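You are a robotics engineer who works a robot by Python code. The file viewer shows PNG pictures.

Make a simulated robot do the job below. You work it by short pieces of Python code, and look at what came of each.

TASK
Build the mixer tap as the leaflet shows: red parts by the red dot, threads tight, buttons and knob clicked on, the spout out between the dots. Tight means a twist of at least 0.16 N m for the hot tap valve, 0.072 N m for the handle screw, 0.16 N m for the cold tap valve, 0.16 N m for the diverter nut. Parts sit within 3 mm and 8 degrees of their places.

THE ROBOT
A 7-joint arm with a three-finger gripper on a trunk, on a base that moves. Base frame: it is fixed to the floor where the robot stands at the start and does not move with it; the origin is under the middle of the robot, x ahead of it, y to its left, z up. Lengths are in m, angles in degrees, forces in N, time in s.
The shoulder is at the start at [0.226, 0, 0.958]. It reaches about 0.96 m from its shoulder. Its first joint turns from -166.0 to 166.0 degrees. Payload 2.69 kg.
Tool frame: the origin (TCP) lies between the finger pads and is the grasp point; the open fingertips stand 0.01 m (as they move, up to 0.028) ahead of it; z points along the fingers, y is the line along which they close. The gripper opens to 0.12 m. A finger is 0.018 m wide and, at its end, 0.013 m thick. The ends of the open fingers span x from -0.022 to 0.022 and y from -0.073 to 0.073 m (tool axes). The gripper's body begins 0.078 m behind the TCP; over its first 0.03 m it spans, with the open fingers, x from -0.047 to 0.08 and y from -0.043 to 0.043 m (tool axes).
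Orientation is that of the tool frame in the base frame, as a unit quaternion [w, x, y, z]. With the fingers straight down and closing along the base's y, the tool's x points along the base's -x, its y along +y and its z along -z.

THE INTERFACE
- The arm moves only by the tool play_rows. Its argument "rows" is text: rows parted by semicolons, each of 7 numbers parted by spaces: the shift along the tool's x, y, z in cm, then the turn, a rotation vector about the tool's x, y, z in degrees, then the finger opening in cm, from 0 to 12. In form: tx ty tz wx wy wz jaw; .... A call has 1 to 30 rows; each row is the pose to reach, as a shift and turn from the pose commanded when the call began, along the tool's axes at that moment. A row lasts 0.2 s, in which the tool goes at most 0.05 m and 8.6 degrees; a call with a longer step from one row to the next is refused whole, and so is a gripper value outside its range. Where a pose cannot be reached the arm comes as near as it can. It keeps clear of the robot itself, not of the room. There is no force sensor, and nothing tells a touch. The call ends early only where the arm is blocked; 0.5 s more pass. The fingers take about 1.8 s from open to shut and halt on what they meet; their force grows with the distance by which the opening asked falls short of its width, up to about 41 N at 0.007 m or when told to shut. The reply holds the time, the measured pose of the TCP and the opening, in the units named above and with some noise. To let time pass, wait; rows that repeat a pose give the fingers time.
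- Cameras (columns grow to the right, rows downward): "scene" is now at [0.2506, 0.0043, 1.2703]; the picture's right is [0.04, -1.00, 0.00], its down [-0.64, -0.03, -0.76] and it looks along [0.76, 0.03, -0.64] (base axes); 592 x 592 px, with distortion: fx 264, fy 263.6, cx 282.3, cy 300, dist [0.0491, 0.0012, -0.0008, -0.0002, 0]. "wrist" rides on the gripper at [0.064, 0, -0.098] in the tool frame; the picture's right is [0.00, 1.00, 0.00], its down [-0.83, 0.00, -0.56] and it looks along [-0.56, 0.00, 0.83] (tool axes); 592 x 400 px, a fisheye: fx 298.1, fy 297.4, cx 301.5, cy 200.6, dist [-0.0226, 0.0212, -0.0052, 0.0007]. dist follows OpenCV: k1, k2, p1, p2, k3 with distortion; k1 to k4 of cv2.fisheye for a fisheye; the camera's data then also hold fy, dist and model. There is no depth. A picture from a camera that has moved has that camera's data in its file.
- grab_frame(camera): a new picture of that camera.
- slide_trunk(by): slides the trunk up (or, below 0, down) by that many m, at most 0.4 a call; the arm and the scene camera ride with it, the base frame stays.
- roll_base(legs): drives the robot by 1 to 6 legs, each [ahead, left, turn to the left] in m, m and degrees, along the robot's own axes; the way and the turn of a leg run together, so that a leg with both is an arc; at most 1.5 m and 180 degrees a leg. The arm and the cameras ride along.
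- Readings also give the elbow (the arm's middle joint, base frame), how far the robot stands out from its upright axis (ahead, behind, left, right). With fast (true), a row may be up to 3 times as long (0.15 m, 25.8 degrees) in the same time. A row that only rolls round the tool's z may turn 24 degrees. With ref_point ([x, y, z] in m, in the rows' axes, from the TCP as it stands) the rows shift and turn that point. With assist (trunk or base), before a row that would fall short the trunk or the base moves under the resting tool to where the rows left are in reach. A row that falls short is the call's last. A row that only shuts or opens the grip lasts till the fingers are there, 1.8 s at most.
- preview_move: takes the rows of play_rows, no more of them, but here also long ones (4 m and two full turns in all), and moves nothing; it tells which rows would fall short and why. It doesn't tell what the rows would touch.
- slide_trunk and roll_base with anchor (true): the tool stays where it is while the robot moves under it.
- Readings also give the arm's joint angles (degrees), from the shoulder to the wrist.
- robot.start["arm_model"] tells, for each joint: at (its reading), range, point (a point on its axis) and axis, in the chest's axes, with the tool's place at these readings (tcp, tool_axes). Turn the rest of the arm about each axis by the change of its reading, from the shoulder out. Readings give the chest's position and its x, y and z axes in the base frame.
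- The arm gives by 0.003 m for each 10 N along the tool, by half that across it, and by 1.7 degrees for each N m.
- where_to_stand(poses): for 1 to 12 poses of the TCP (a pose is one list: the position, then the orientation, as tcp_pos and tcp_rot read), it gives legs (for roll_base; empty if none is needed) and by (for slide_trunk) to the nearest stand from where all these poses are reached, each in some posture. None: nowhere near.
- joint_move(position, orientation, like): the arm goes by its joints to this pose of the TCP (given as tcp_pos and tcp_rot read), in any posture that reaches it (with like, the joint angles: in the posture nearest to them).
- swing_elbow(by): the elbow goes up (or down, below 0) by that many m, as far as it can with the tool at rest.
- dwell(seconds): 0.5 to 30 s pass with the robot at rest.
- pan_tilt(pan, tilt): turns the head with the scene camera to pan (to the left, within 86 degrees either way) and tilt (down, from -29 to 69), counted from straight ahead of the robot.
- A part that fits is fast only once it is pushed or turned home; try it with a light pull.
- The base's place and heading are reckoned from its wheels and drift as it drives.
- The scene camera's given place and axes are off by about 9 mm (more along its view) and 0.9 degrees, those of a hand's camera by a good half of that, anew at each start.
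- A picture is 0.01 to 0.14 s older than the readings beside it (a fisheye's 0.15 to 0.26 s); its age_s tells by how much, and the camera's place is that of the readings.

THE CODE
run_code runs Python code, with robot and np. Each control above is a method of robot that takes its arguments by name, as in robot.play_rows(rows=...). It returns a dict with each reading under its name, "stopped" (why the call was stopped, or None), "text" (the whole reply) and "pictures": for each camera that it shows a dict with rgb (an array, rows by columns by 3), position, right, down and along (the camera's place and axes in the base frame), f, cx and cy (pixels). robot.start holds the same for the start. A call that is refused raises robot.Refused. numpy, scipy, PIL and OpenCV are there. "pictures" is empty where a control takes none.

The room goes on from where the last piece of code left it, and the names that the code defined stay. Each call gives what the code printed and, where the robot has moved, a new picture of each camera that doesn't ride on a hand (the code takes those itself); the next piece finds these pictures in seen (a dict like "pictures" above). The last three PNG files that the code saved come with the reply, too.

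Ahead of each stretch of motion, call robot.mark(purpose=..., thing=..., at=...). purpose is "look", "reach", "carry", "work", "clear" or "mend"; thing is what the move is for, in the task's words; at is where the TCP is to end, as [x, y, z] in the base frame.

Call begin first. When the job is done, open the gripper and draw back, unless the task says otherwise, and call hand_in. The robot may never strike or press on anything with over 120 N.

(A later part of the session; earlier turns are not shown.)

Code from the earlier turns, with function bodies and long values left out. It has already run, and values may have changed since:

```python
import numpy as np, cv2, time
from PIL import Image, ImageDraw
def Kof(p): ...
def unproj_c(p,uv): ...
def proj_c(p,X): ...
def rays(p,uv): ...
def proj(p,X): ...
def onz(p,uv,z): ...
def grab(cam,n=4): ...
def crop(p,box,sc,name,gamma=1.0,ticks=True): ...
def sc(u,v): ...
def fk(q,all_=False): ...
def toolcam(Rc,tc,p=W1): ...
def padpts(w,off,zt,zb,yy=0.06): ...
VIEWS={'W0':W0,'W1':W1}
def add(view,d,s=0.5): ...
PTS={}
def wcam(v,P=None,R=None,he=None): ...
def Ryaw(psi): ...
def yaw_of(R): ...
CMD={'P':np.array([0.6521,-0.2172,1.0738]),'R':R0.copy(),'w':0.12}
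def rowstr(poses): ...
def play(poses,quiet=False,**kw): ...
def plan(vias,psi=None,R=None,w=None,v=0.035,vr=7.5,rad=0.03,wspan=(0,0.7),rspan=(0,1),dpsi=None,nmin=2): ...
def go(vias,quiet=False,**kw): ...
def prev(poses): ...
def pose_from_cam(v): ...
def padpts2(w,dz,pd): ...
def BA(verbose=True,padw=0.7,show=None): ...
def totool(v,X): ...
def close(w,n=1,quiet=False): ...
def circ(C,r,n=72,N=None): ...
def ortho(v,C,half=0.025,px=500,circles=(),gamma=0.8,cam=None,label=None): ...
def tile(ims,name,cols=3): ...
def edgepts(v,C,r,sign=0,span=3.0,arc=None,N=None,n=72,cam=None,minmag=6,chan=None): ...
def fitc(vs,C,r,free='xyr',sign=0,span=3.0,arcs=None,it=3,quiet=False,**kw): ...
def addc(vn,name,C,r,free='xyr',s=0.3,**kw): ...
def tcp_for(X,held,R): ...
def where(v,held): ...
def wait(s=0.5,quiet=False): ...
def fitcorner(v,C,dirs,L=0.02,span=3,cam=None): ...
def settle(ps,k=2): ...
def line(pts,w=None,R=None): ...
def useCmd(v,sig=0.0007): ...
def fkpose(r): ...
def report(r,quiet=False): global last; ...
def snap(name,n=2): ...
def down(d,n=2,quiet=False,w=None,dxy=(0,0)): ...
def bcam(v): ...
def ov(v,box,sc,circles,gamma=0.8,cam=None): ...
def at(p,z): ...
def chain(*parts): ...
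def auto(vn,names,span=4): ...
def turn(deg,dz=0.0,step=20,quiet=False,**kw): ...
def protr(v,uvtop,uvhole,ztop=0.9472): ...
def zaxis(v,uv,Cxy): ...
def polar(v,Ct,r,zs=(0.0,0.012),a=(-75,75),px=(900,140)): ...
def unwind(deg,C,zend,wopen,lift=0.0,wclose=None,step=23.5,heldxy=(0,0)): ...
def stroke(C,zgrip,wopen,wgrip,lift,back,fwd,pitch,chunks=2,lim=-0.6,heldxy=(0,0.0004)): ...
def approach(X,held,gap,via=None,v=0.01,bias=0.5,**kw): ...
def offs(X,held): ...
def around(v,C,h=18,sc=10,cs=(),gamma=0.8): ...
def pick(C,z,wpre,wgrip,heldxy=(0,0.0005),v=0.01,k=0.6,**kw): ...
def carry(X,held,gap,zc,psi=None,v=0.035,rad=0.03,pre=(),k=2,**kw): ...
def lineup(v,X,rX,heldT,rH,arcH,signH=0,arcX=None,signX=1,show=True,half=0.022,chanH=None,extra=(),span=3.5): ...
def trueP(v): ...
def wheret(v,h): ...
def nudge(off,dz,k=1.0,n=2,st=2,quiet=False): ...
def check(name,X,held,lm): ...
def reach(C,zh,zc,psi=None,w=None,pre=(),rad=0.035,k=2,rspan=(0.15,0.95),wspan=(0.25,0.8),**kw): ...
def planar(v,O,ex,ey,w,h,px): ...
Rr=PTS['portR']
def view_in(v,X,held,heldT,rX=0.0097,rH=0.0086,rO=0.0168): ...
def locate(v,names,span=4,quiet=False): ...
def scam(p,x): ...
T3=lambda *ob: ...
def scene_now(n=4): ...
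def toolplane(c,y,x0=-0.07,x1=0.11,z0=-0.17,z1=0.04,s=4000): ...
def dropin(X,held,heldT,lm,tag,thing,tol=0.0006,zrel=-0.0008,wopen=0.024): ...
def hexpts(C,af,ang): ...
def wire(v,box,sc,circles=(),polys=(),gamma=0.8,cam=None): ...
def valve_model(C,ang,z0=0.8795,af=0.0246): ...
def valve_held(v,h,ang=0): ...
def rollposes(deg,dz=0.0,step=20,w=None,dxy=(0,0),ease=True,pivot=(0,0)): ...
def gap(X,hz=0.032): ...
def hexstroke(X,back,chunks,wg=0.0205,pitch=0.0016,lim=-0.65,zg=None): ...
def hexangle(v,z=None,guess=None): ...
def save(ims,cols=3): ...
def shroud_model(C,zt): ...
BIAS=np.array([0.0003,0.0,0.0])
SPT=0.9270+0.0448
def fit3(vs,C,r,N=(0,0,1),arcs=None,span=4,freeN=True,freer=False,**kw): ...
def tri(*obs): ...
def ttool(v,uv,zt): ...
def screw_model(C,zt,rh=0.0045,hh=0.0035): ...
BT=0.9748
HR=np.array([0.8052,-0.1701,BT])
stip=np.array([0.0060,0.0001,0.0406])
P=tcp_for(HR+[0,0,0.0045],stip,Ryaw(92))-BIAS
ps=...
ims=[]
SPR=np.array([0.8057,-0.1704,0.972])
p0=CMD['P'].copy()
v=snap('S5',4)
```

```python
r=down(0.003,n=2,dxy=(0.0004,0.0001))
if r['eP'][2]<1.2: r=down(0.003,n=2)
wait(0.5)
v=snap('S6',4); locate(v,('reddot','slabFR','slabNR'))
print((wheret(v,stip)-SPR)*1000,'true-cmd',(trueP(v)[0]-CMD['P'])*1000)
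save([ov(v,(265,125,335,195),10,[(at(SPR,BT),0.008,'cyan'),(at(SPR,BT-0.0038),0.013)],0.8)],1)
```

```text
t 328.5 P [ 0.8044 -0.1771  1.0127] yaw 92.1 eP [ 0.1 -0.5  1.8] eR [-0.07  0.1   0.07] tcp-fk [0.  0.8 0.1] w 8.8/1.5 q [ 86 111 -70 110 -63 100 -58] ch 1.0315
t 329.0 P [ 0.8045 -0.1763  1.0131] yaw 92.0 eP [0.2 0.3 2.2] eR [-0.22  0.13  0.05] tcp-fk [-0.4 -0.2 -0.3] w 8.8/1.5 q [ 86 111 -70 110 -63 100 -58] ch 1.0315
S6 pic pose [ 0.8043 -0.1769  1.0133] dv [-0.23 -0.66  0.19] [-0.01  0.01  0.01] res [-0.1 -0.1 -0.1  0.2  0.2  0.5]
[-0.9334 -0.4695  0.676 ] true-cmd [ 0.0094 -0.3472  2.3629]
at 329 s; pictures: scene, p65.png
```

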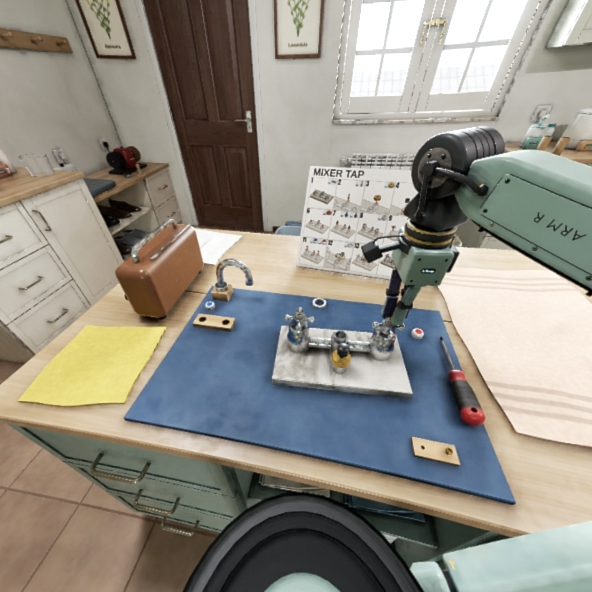

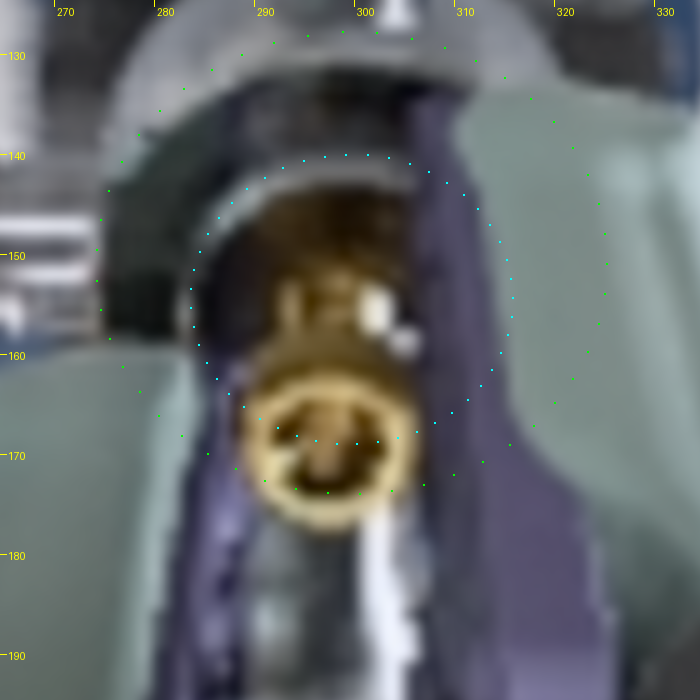

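```python
p0=CMD['P'].copy()
r=play(settle(line([p0+[0.0007,0.0003,0.0016],p0+[0.0011,0.0005,0.0014],p0+[0.0011,0.0005,0.0004]]),2))
v=snap('S7',4); locate(v,('reddot','slabFR','slabNR'))
print((wheret(v,stip)-SPR)*1000,'true-cmd',(trueP(v)[0]-CMD['P'])*1000)
save([ov(v,(265,125,335,195),10,[(at(SPR,BT),0.008,'cyan'),(at(SPR,BT-0.0038),0.013)],0.8)],1)
```

```text
t 330.1 P [ 0.8051 -0.176   1.0127] yaw 92.0 eP [-0.3  0.1  1.4] eR [ 0.07 -0.02 -0.  ] tcp-fk [-0.3 -0.3  0.1] w 8.8/1.5 q [ 85 111 -70 110 -63 100 -58] ch 1.0314
S7 pic pose [ 0.805  -0.1768  1.0131] dv [-0.13 -0.82  0.37] [-0.01  0.01  0.01] res [ 0.  -0.1 -0.1  0.2  0.   0.5]
[-0.4574 -0.4533  0.4536] true-cmd [-0.4047 -0.7289  1.7575]
at 330 s; pictures: scene, p66.png
```

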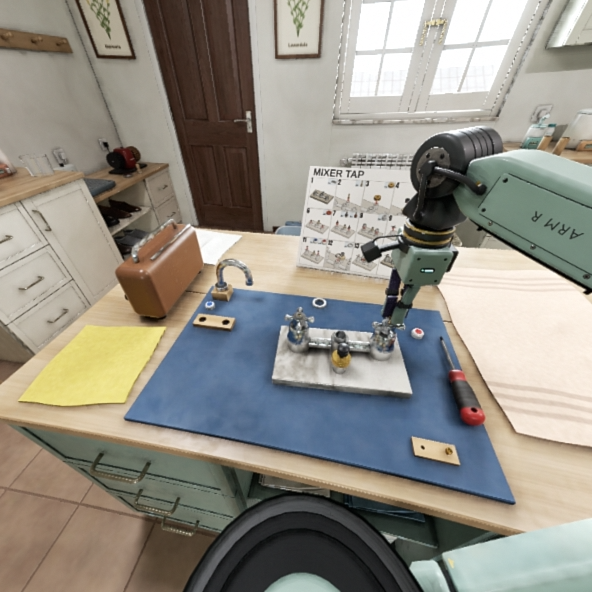

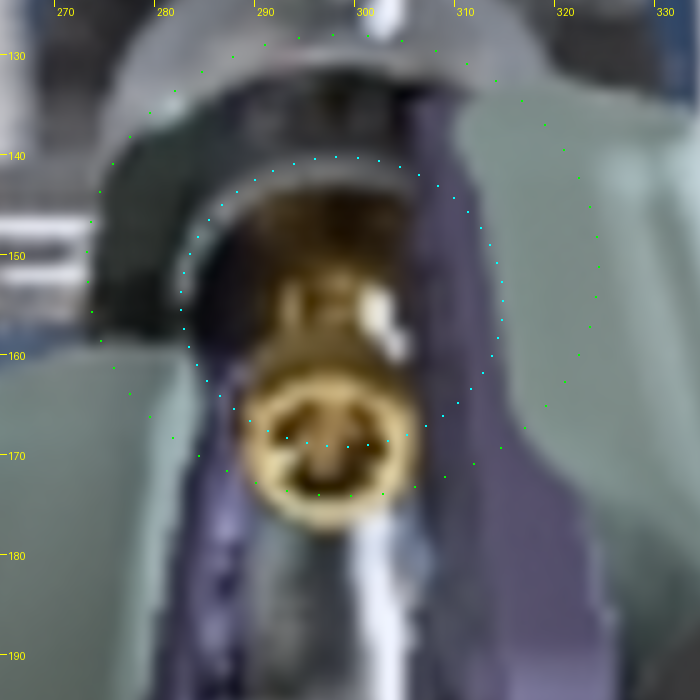

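```python
robot.mark(purpose='work',thing='right handle screw',at=[0.805,-0.176,1.004])
r=turn(85,-0.0005,step=17,pivot=(0.0060,0.0001),dxy=(0.0002,0.0002)); wait(0.5)
v=snap('S8',4); locate(v,('reddot','slabFR','bluedot','portC','slabFL'))
print((wheret(v,stip)-SPR)*1000,'true-cmd',(trueP(v)[0]-CMD['P'])*1000)
save([ov(v,(265,125,335,195),10,[(at(SPR,BT),0.008,'cyan'),(at(SPR,BT-0.0038),0.013)],0.8)],1)
```

```text
t 331.8 P [ 0.799  -0.1701  1.01  ] yaw 177.0 eP [-0.9  0.  -0.8] eR [ 0.04  0.17 -0.04] tcp-fk [-0.1 -0.9  0.9] w 8.8/1.5 q [ 86 111 -70 112 -63  99  28] ch 1.0338
t 332.3 P [ 0.799  -0.1701  1.01  ] yaw 176.9 eP [-0.9  0.  -0.8] eR [ 0.04  0.17 -0.14] tcp-fk [-0.1 -1.   0.8] w 8.8/1.5 q [ 86 111 -70 112 -63  99  28] ch 1.0338
S8 pic pose [ 0.7997 -0.1707  1.0101] dv [ 0.7  -0.57  0.05] [ 0.03 -0.    0.05] res [ 0.6 -0.2 -0.4  0.2 -0.1  0.8  0.2 -1.2 -1.2  0.8]
[ 0.1369  0.0164 -2.5016] true-cmd [-0.1824 -0.5574 -0.7199]
at 332 s; pictures: scene, p67.png
```

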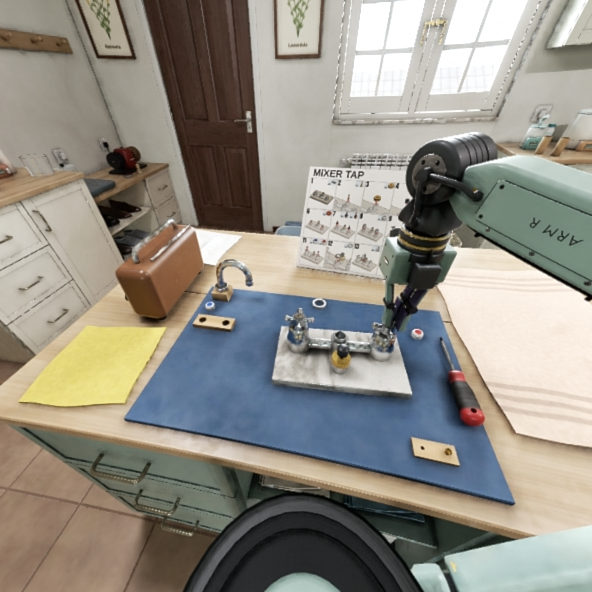

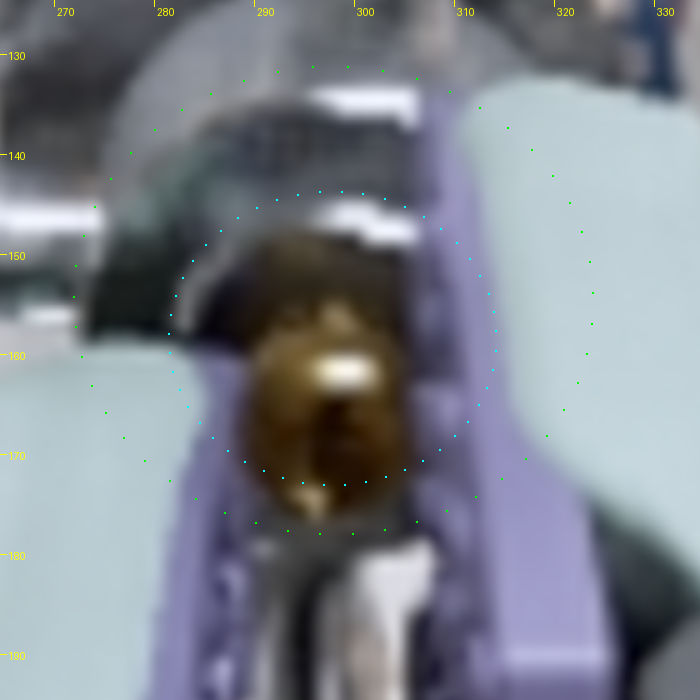

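```python
for i in range(3):
    r=down(0.0025 if i<2 else 0.0015,n=1)
    if r['eP'][2]>1.0: break
wait(0.5)
v=snap('S9',4); locate(v,('reddot','slabFR','bluedot','portC','slabFL'))
print((wheret(v,stip)-SPR)*1000,'true-cmd',(trueP(v)[0]-CMD['P'])*1000)
s_=scene_now()
save([ov(v,(265,125,335,195),10,[(at(SPR,BT),0.008,'cyan'),(at(SPR,BT-0.0038),0.013)],0.8),crop(s_,(365,295,415,345),14,None,1.0)],2)
```

```text
t 332.7 P [ 0.7993 -0.1701  1.0082] yaw 176.9 eP [-0.6  0.  -0.1] eR [ 0.11  0.17 -0.14] tcp-fk [-0.2  0.2  1.1] w 8.8/1.5 q [ 86 111 -71 112 -63  99  28] ch 1.0338
t 333.0 P [ 0.7999 -0.1702  1.0082] yaw 176.8 eP [-0.  -0.   2.4] eR [ 0.17  0.31 -0.22] tcp-fk [-0.8  0.3  1.1] w 8.8/1.5 q [ 86 111 -71 112 -63  99  28] ch 1.0341
t 333.5 P [ 0.7999 -0.1702  1.008 ] yaw 176.8 eP [-0.  -0.   2.2] eR [ 0.17  0.31 -0.22] tcp-fk [-0.8  0.2  1.3] w 8.8/1.5 q [ 86 111 -71 112 -63  99  28] ch 1.0339
S9 pic pose [ 0.8    -0.1708  1.0082] dv [ 0.13 -0.6   0.16] [0.03 0.01 0.05] res [ 0.7 -0.3 -0.4  0.6 -0.2  1.1  0.1 -1.4 -1.   0.8]
[ 0.4961  0.0364 -4.4054] true-cmd [ 0.092  -0.6454  2.3626]
at 334 s; pictures: scene, p68.png
```

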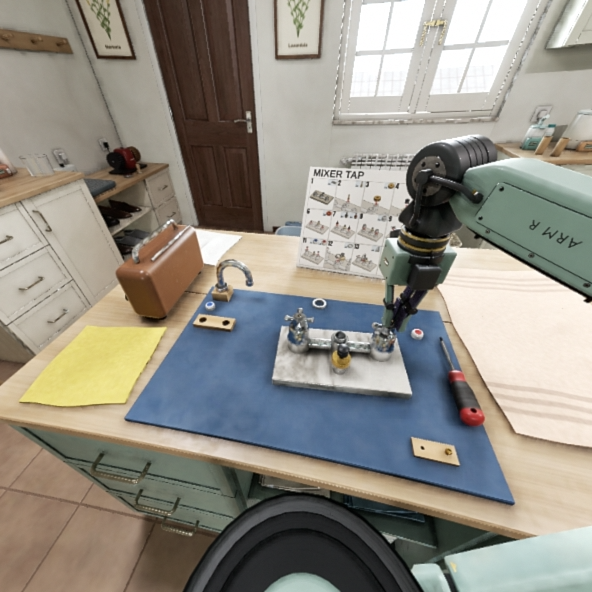

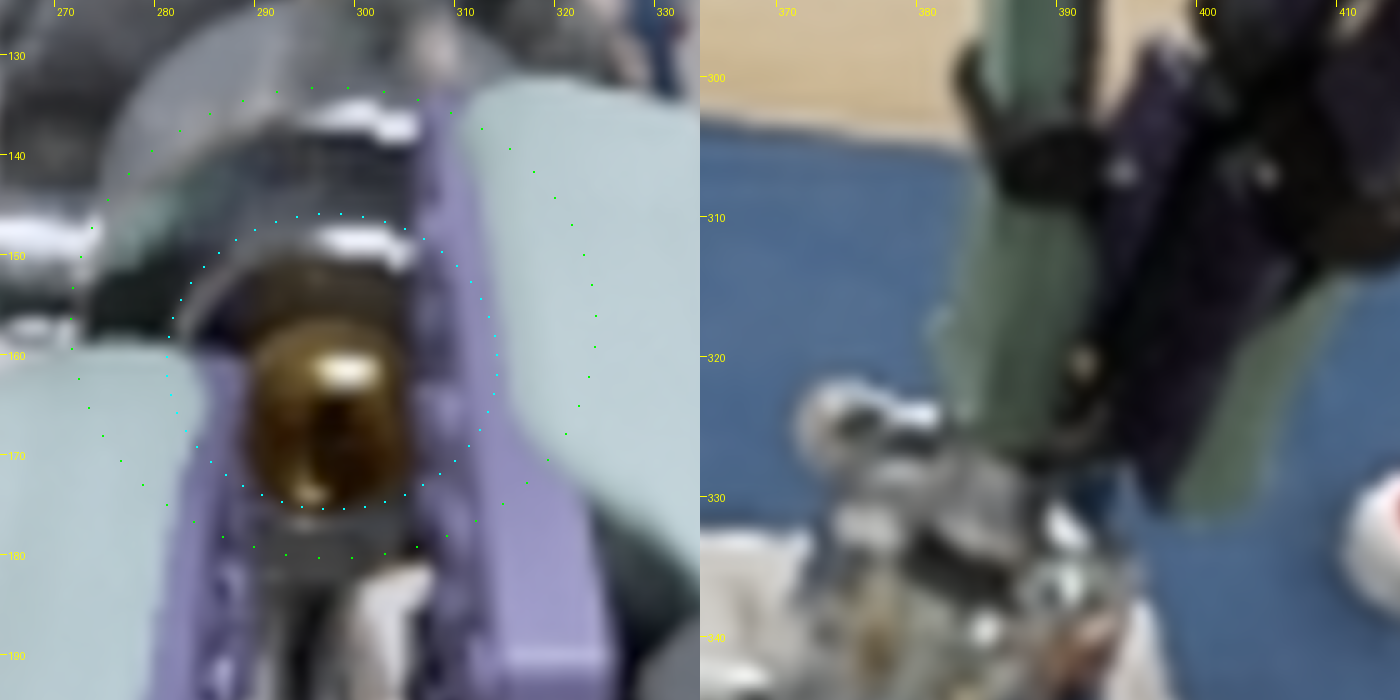

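```python
tot=0
r=turn(138,-0.0003,step=17,pivot=(0.0060,0.0001),dxy=(-0.0002,0.0002)); tot+=138; wait(0.5)
v=snap('S10',4)
save([ov(v,(0,0,592,400),1.75,[]),ov(v,(265,125,335,195),10,[(at(SPR,BT),0.008,'cyan'),(at(SPR,BT-0.0038),0.013)],0.8)],2)
```

```text
t 336.0 P [ 0.8095 -0.1646  1.0071] yaw -45.1 eP [-0.5  0.9  1.6] eR [ 0.37 -0.22 -0.11] tcp-fk [ 0.2 -1.6  2.7] w 8.8/1.5 q [ 85 114 -73 111 -62  96 166] ch 1.0311
t 336.5 P [ 0.8097 -0.165   1.0071] yaw -45.1 eP [-0.3  0.6  1.6] eR [ 0.47 -0.19 -0.1 ] tcp-fk [-0.  -1.2  2.7] w 8.8/1.5 q [ 85 114 -73 111 -62  96 166] ch 1.0311
at 336 s; pictures: scene
```

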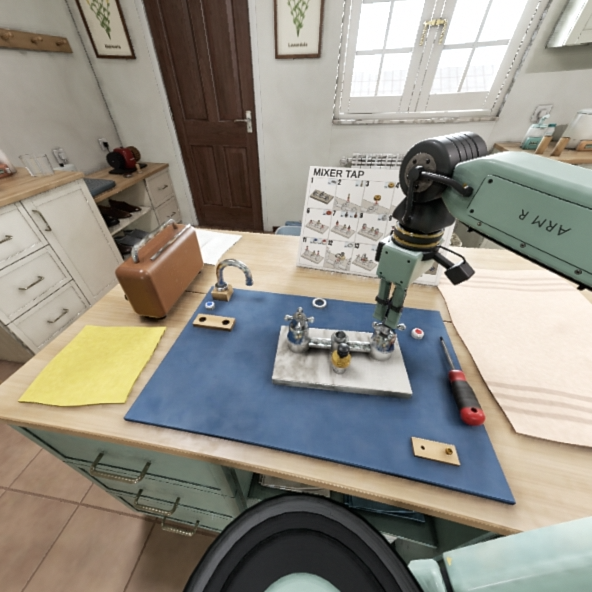

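```python
v=VIEWS['S10']; locate(v,('reddot','slabFR','slabNR','portC','slabNL'))
print((wheret(v,stip)-SPR)*1000,'true-cmd',(trueP(v)[0]-CMD['P'])*1000)
save([ov(v,(0,0,592,400),1.5,[(PTS['reddot'],0.008),(PTS['portC'],0.0104)]),ov(v,(265,125,335,195),8.5,[(at(SPR,0.9765),0.0077,'cyan'),(at(SPR,0.9727),0.013)],0.8)],2)
```

```text
S10 pic pose [ 0.8098 -0.1655  1.0064] dv [ 0.1  -0.54 -0.77] [ 0.01  0.03 -0.06] res [-0.2 -2.   0.   0.4 17.1  2.5 -1.3  0.3  2.8 -0.5]
[ 0.1214  0.5815 -6.2553] true-cmd [-0.1924  0.0186  0.8625]
at 336 s; pictures: p70.png
```

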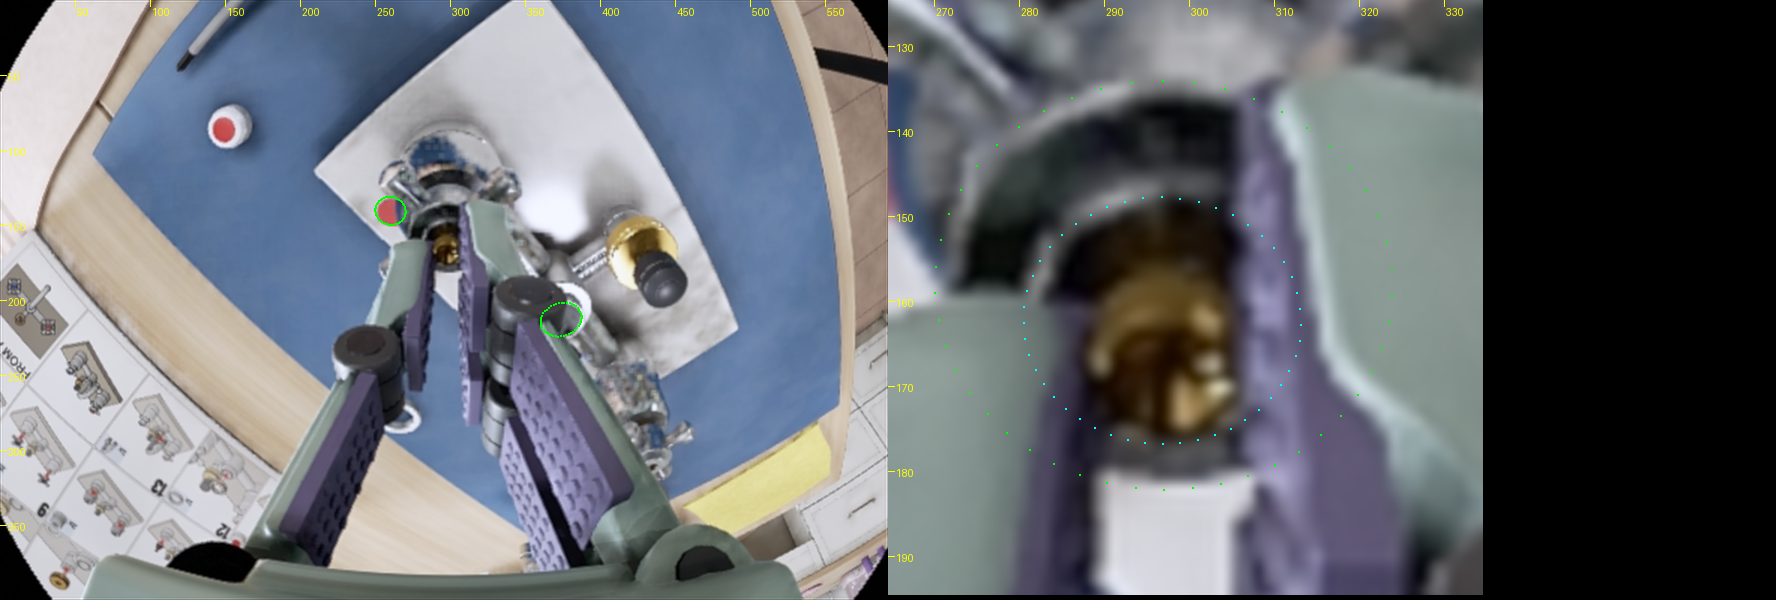

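```python
AX=np.array([0.8058,-0.1704,0])
play(unwind(333,AX,1.0080,0.025,lift=0.003,heldxy=(0.0062,0.0001))); wait(0.5)
v=snap('S11',4); locate(v,('slabFR','redbtn','slabNL','portC','bluedot'))
print(totool(v,at(SPR,0.98))*1000,'true-cmd',(trueP(v)[0]-CMD['P'])*1000)
save([ov(v,(0,0,592,400),1.5,[(PTS['reddot'],0.008),(PTS['portC'],0.0104)]),ov(v,(265,125,335,195),8.5,[(at(SPR,0.9765),0.0077,'cyan'),(at(SPR,0.9727),0.013),(at(SPR,0.9825),0.0042,'red')],0.8)],2)
```

```text
t 340.9 P [ 0.81   -0.1687  1.0083] yaw -18.1 eP [-1.8 -0.1  0.3] eR [-0.22 -0.12 -0.12] tcp-fk [ 0.5 -0.7  0.9] w 24.5/25.0 q [  81  103  -67  110  -69  106 -164] ch 1.0339
t 341.4 P [ 0.8103 -0.168   1.0083] yaw -18.1 eP [-1.5  0.6  0.3] eR [-0.22 -0.12 -0.12] tcp-fk [ 0.3 -1.3  0.9] w 24.5/25.0 q [  81  103  -67  110  -69  106 -164] ch 1.0339
S11 pic pose [ 0.8099 -0.1689  1.0079] dv [-0.35 -0.91 -0.45] [-0.03 -0.01  0.11] res [-0.1  0.6 -0.   0.5  0.2  0.1 -0.2 -0.7  0.2 -0.3]
[ 5.1406 -0.9714 28.2887] true-cmd [-1.8113 -0.3332 -0.1444]
at 341 s; pictures: scene, p71.png
```

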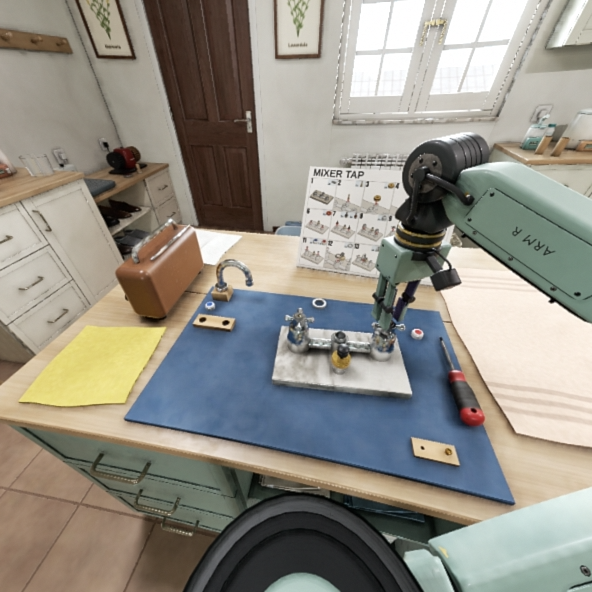

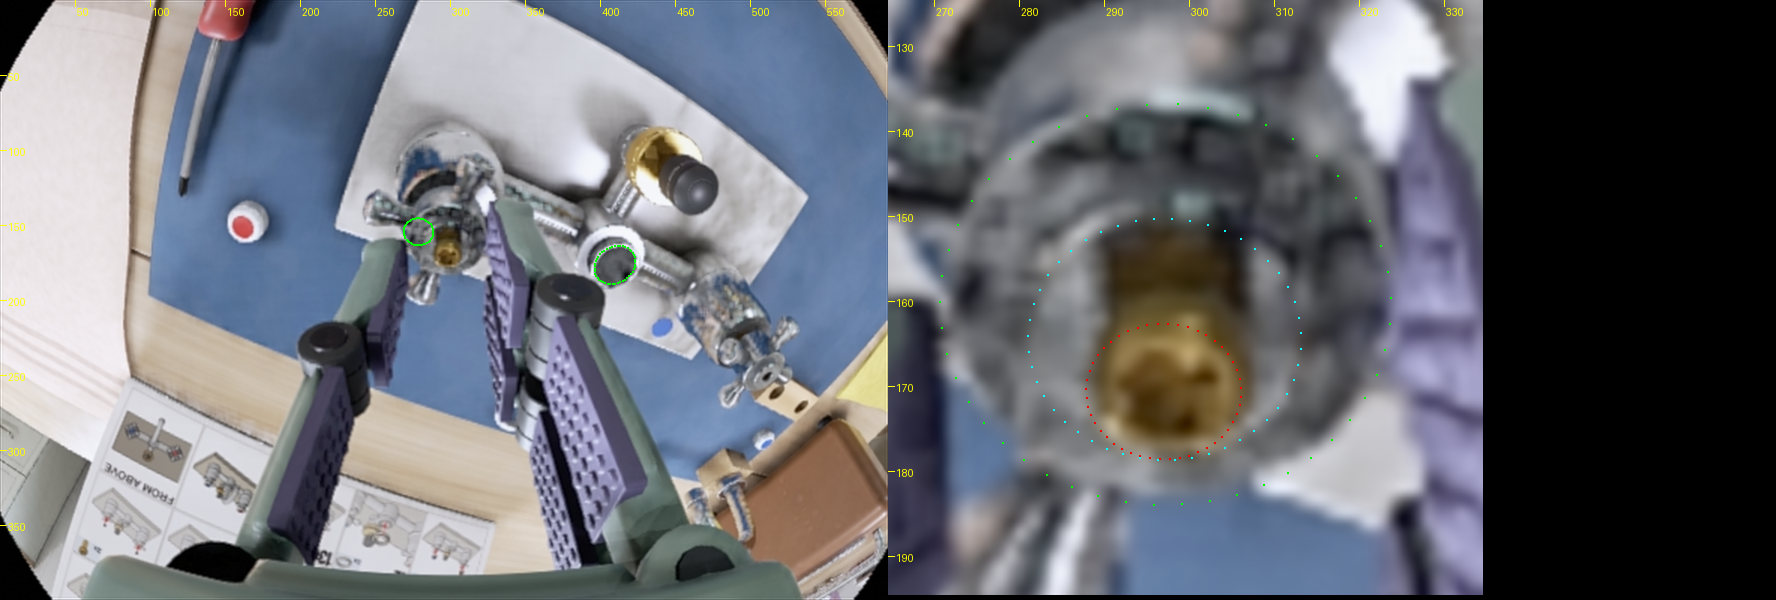

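```python
p=CMD['P']+np.array([0.0010,0.0003,-0.0003])
play(line([p])+line([p],w=0.0015))
v=snap('S12',2); im0=crop(v,(275,145,320,190),10,None,0.7)
r=turn(165,-0.0012,step=17,pivot=(0.0062,0.0001),dxy=(-0.001,-0.0003)); tot+=165
r=turn(165,-0.0006,step=17,pivot=(0.0062,0.0001)); tot+=165
wait(0.5)
v=snap('S13',4); locate(v,('slabFR','redbtn','slabNL'))
print((wheret(v,stip)-SPR)*1000,'true-cmd',(trueP(v)[0]-CMD['P'])*1000)
save([im0,crop(v,(275,145,320,190),10,None,0.7),crop(VIEWS['S10'],(275,145,320,190),10,None,0.7)],3)
```

```text
t 342.5 P [ 0.811  -0.1676  1.0077] yaw -18.1 eP [-1.7  0.7  0. ] eR [-0.17 -0.15 -0.07] tcp-fk [ 0.9 -0.7  0.1] w 9.3/1.5 q [  81  103  -67  110  -69  106 -163] ch 1.0339
t 345.1 P [ 0.8003 -0.1726  1.006 ] yaw 147.2 eP [-0.2  1.1 -0.5] eR [-0.02  0.07  0.16] tcp-fk [-0.7 -0.6  0.6] w 9.0/1.5 q [ 87 113 -72 111 -62  97  -3] ch 1.0315
t 347.7 P [ 0.81   -0.1649  1.0065] yaw -47.9 eP [-0.1  1.   0.6] eR [-0.13 -0.28  0.09] tcp-fk [-0.3 -1.2  0.6] w 9.0/1.5 q [ 85 113 -73 110 -62  97 163] ch 1.0342
t 348.2 P [ 0.8095 -0.1652  1.0065] yaw -47.9 eP [-0.6  0.7  0.6] eR [-0.22 -0.31  0.08] tcp-fk [ 0.2 -0.9  0.6] w 9.0/1.5 q [ 85 113 -73 110 -62  97 163] ch 1.0342
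S13 pic pose [ 0.8092 -0.1655  1.0067] dv [-0.27 -0.35  0.19] [-0.03 -0.01  0.06] res [ 0.2  0.5 -0.3 -0.   0.5 -1.3]
[-0.5657  0.7195 -5.8939] true-cmd [-0.8333  0.319   0.836 ]
at 348 s; pictures: scene, p72.png
```

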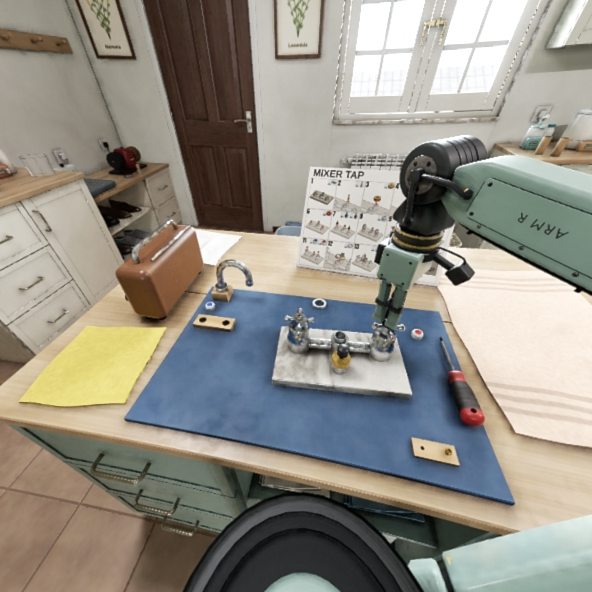

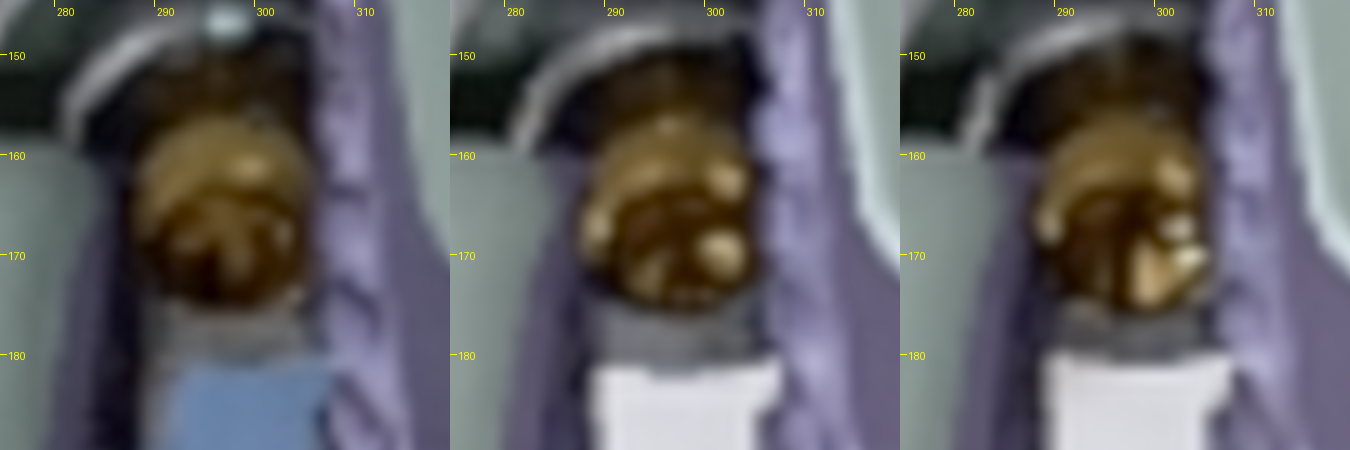

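```python
def sstroke(AX,zg,back=330,chunks=(165,165),comp=(0.0010,0.0003),pitch=0.001,lim=-0.22,tag='S'):
    global tot
    play(unwind(back,AX+np.array([comp[0],comp[1],0]),zg,0.025,lift=0.003,heldxy=(0.0062,0.0001),wclose=0.0015))
    v=snap(tag+'a',2); ims=[crop(v,(275,145,320,190),10,None,0.7)]
    for i,d in enumerate(chunks):
        r=turn(d,-pitch*d/360,step=17,pivot=(0.0062,0.0001),dxy=(-comp[0],-comp[1]) if i==0 else (0,0)); tot+=d
        print('   total',tot)
        if r['eR'][2]<lim: break
    wait(0.5); v=snap(tag+'b',4); ims.append(crop(v,(275,145,320,190),10,None,0.7))
    return ims
ims=sstroke(AX,1.0070,tag='S14')
v=VIEWS['S14b']; locate(v,('slabFR','redbtn','slabNL'))
print((wheret(v,stip)-SPR)*1000,'true-cmd',(trueP(v)[0]-CMD['P'])*1000)
save(ims+[crop(VIEWS['S13'],(275,145,320,190),10,None,0.7)],3)
```

```text
t 353.5 P [ 0.8111 -0.168   1.0069] yaw -18.0 eP [-1.7  0.3 -0.1] eR [-0.15 -0.   -0.02] tcp-fk [ 0.2 -0.3  0.9] w 9.0/1.5 q [  81  104  -67  110  -68  106 -164] ch 1.0321
t 356.1 P [ 0.7997 -0.1733  1.0067] yaw 147.1 eP [-0.9  0.4  0.1] eR [-0.05  0.12  0.12] tcp-fk [ 0.6 -0.4  0.8] w 9.0/1.5 q [ 87 113 -72 112 -62  97  -3] ch 1.0323
   total 633
t 358.6 P [ 0.8091 -0.1657  1.0062] yaw -47.9 eP [-0.9  0.1  0.1] eR [-0.12 -0.15  0.14] tcp-fk [-0.2 -0.6  0.8] w 9.0/1.5 q [ 85 113 -73 110 -62  97 163] ch 1.0322
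   total 798
t 359.1 P [ 0.8089 -0.1651  1.0065] yaw -48.1 eP [-1.1  0.8  0.5] eR [-0.06 -0.17 -0.08] tcp-fk [-0.  -1.2  0.5] w 9.0/1.5 q [ 85 113 -73 110 -62  97 162] ch 1.0322
S14b pic pose [ 0.8089 -0.1654  1.0066] dv [ 0.03 -0.34  0.11] [-0.02 -0.01  0.02] res [-0.1  1.  -0.1 -0.3  0.2 -0.5]
[-0.7798  0.6935 -5.9745] true-cmd [-1.0737  0.449   0.5584]
at 359 s; pictures: scene, p73.png
```

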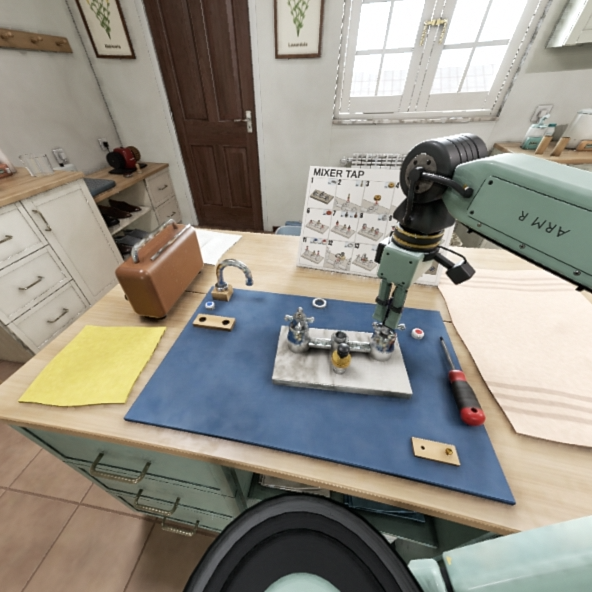

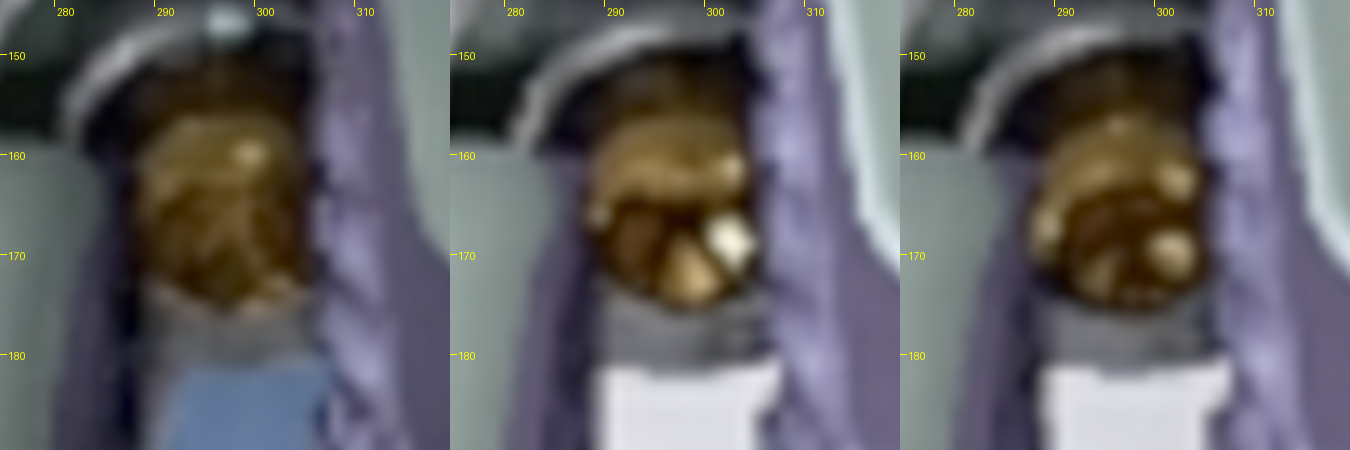

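```python
ims=sstroke(AX,1.0066,chunks=(230,100),tag='S15',lim=-0.3)
v=VIEWS['S15b']; locate(v,('slabFR','redbtn','slabNL'))
print((wheret(v,stip)-SPR)*1000,'true-cmd',(trueP(v)[0]-CMD['P'])*1000)
save(ims+[crop(VIEWS['S14b'],(275,145,320,190),10,None,0.7)],3)
save([crop(VIEWS['S14b'],(230,90,370,230),5,None,0.8),crop(v,(230,90,370,230),5,None,0.8)],2)
```

```text
t 364.2 P [ 0.8114 -0.168   1.0058] yaw -18.2 eP [-1.3  0.2 -0.8] eR [-0.04  0.09 -0.24] tcp-fk [ 0.2 -0.3  1.3] w 9.0/1.5 q [  81  103  -67  110  -69  106 -164] ch 1.0338
t 367.6 P [ 0.8    -0.167   1.0055] yaw -147.8 eP [-0.6  0.  -0.5] eR [0.29 0.07 0.16] tcp-fk [ 1.2 -0.4  0.6] w 9.0/1.5 q [ 87 113 -72 112 -62  96  63] ch 1.0339
   total 1028
t 369.3 P [ 0.81   -0.1655  1.0055] yaw -47.6 eP [-0.   0.4 -0.2] eR [-0.28 -0.09  0.37] tcp-fk [-0.4  0.5  0.6] w 9.0/1.5 q [ 85 113 -73 110 -62  97 163] ch 1.0322
   total 1128
t 369.8 P [ 0.8098 -0.1651  1.0054] yaw -47.6 eP [-0.2  0.8 -0.3] eR [-0.38 -0.12  0.36] tcp-fk [-0.1  0.1  0.7] w 9.0/1.5 q [ 85 113 -73 110 -62  97 163] ch 1.0321
S15b pic pose [ 0.8095 -0.1658  1.0057] dv [-0.32 -0.68  0.28] [-0.03 -0.01  0.05] res [ 0.2  0.5 -0.3 -0.1  0.5 -1.2]
[-0.4655  0.4635 -6.9143] true-cmd [-0.5386  0.0737  0.0113]
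at 370 s; pictures: scene, p74.png, p75.png
```

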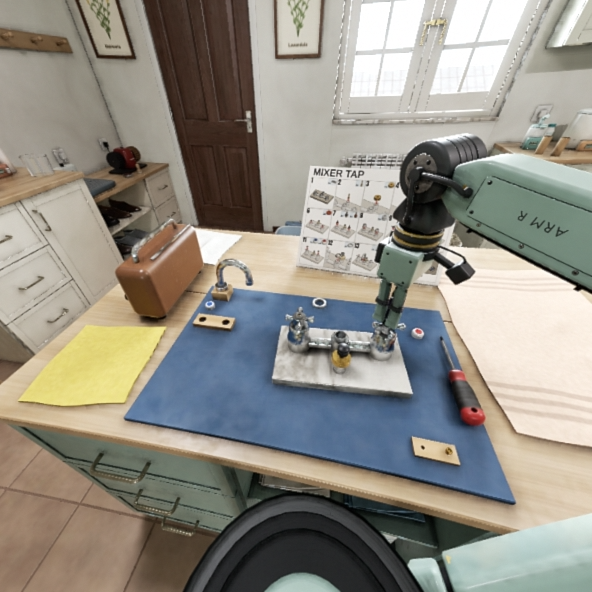

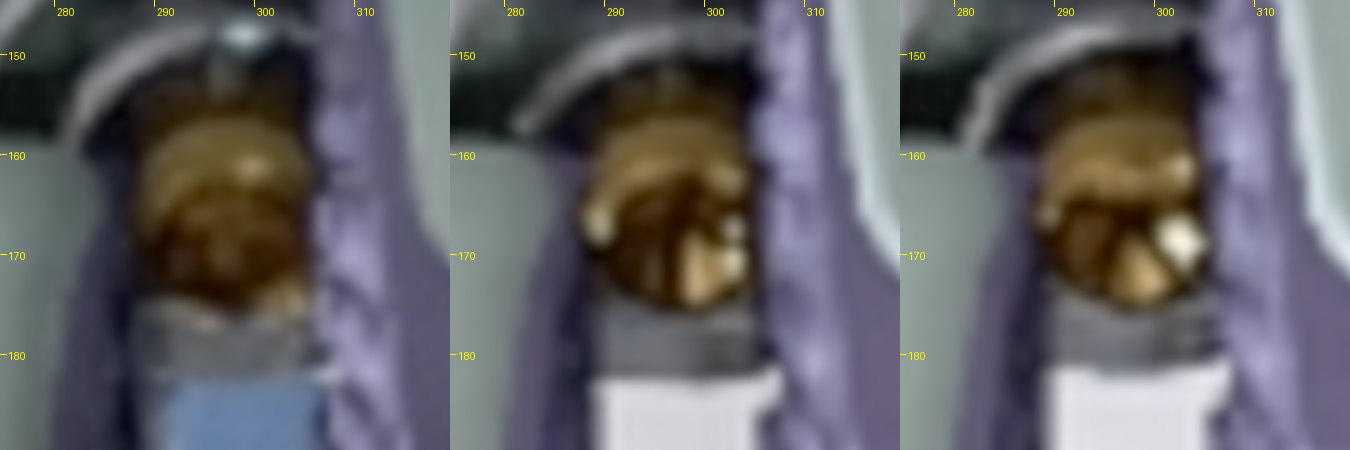

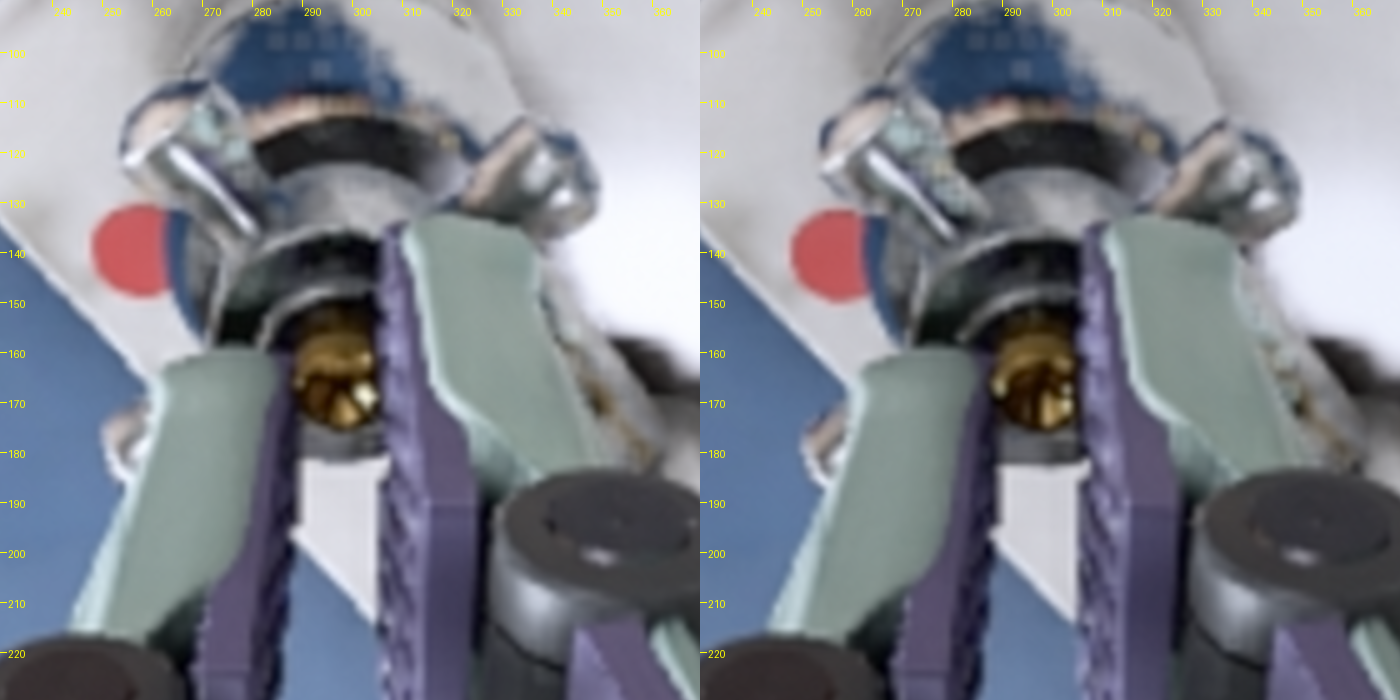

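```python
ims=[]
for k in ['S10','S13','S14b','S15b']:
    v=VIEWS[k]; v.pop('dv',None); locate(v,('slabFR','redbtn','slabNL'),quiet=True); c=bcam(v); P,R=trueP(v)
    # side-on unwrapped view: vertical plane through the axis that contains tool x; profile along the image column
    ex=R[:,0].copy(); ex[2]=0; ex/=np.linalg.norm(ex); ey=np.cross([0,0,1],ex)
    im=ortho(v,at(SPR,0.9765),0.014,420,cam=c,gamma=0.7).rotate(0)
    a=np.linspace(0.016,-0.012,560); b=np.linspace(0.008,-0.008,320)
    X=(at(SPR,0.9765)+a[:,None,None]*ex+b[None,:,None]*ey).reshape(-1,3); uv=proj(c,X).reshape(560,320,2).astype(np.float32)
    o=cv2.remap(np.float32(v['rgb']),uv[...,0],uv[...,1],cv2.INTER_LANCZOS4); im=Image.fromarray((255*(np.clip(o,0,255)/255)**0.7).astype(np.uint8)); d=ImageDraw.Draw(im)
    for m in range(-12,17,2): y=(16-m)*20; d.line([0,y,8,y],fill='yellow'); d.text((10,y-5),str(m),fill='yellow'); d.point([(160,y),(159,y),(161,y)],fill='lime')
    d.text((200,540),k,fill='yellow'); ims.append(im)
    dd=at(SPR,0.9765)-c['position']; print(k,P,'tan',np.hypot(dd[0],dd[1])/-dd[2])
save(ims,4)
```

```text
S10 [ 0.8089 -0.1657  1.0078] tan 0.5077769444110467
S13 [ 0.8092 -0.1655  1.0067] tan 0.5108441185575966
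S14b [ 0.8089 -0.1654  1.0066] tan 0.5093511466341921
S15b [ 0.8095 -0.1658  1.0057] tan 0.5112429045213331
at 370 s; pictures: p76.png
```

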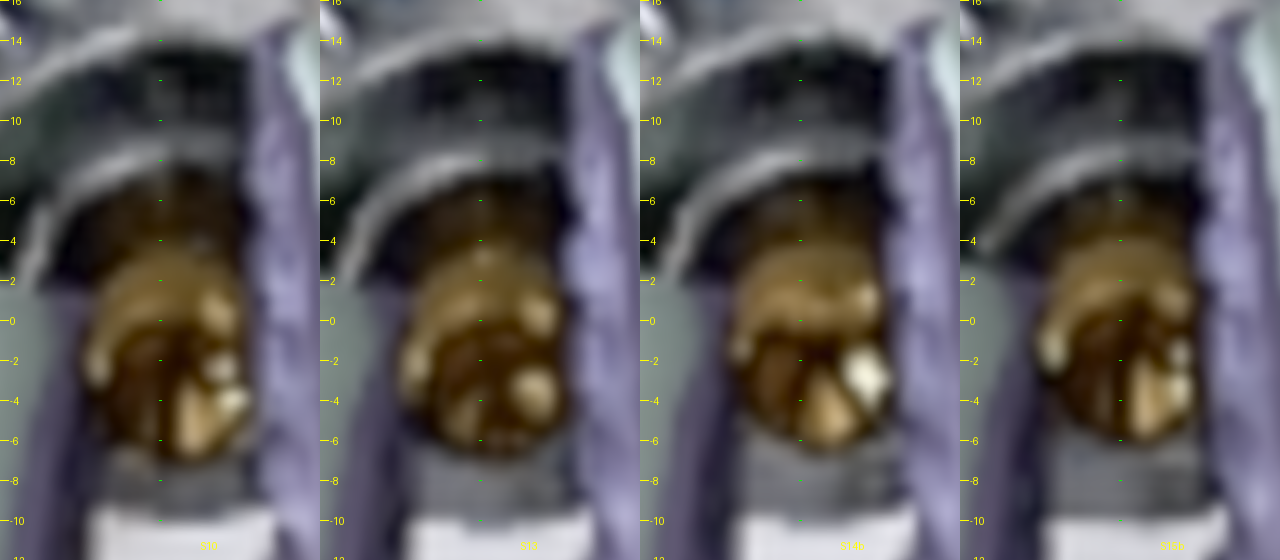

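```python
def headview(k,AXp,lm):
    v=VIEWS[k]; v.pop('dv',None); locate(v,lm,quiet=True); c=bcam(v); P,R=trueP(v)
    ex=R[:,0].copy(); ex[2]=0; ex/=np.linalg.norm(ex); ey=np.cross([0,0,1],ex)
    a=np.linspace(0.016,-0.012,560); b=np.linspace(0.008,-0.008,320)
    X=(at(AXp,0.9765)+a[:,None,None]*ex+b[None,:,None]*ey).reshape(-1,3); uv=proj(c,X).reshape(560,320,2).astype(np.float32)
    o=cv2.remap(np.float32(v['rgb']),uv[...,0],uv[...,1],cv2.INTER_LANCZOS4); im=Image.fromarray((255*(np.clip(o,0,255)/255)**0.7).astype(np.uint8)); d=ImageDraw.Draw(im)
    for m in range(-12,17,2): y=(16-m)*20; d.line([0,y,8,y],fill='yellow'); d.text((10,y-5),str(m),fill='yellow'); d.point([(160,y),(159,y),(161,y)],fill='lime')
    d.text((200,540),k,fill='yellow'); print(k,P,'yaw true-cmd %.2f'%(yaw_of(R)-yaw_of(v['cmdR']))); return im
ims=sstroke(AX,1.0063,chunks=(230,100),tag='S16',lim=-0.3,pitch=0.0008)
lmR=('slabFR','redbtn','slabNL')
save([headview(k,SPR,lmR) for k in ['S13','S14b','S15b','S16b']],4)
save([crop(VIEWS['S15b'],(230,90,370,230),5,None,0.8),crop(VIEWS['S16b'],(230,90,370,230),5,None,0.8)],2)
```

```text
t 374.9 P [ 0.8116 -0.1672  1.0053] yaw -18.1 eP [-1.1  1.1 -1. ] eR [ 0.09  0.01 -0.05] tcp-fk [-0.9 -0.8  0.6] w 9.0/1.5 q [  81  104  -68  110  -68  105 -164] ch 1.0330
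t 378.3 P [ 0.7997 -0.166   1.0052] yaw -148.2 eP [-0.9  1.  -0.6] eR [ 0.17 -0.07 -0.22] tcp-fk [ 0.4 -1.7  0.2] w 9.0/1.5 q [ 87 113 -72 112 -62  96  63] ch 1.0336
   total 1358
t 380.1 P [ 0.8095 -0.1651  1.0045] yaw -47.8 eP [-0.6  0.8 -1.1] eR [-0.06 -0.1   0.21] tcp-fk [ 0.2 -0.8  1.7] w 9.0/1.5 q [ 85 113 -73 110 -62  96 163] ch 1.0313
   total 1458
t 380.6 P [ 0.8094 -0.1646  1.0045] yaw -48.0 eP [-0.6  1.2 -1.1] eR [-0.09 -0.    0.01] tcp-fk [ 0.3 -1.4  1.7] w 9.0/1.5 q [ 85 113 -73 110 -62  97 163] ch 1.0313
S13 [ 0.8092 -0.1655  1.0067] yaw true-cmd 0.02
S14b [ 0.8089 -0.1654  1.0066] yaw true-cmd -0.10
S15b [ 0.8095 -0.1658  1.0057] yaw true-cmd 0.31
S16b [ 0.8096 -0.1651  1.0055] yaw true-cmd 0.00
at 381 s; pictures: scene, p77.png, p78.png
```

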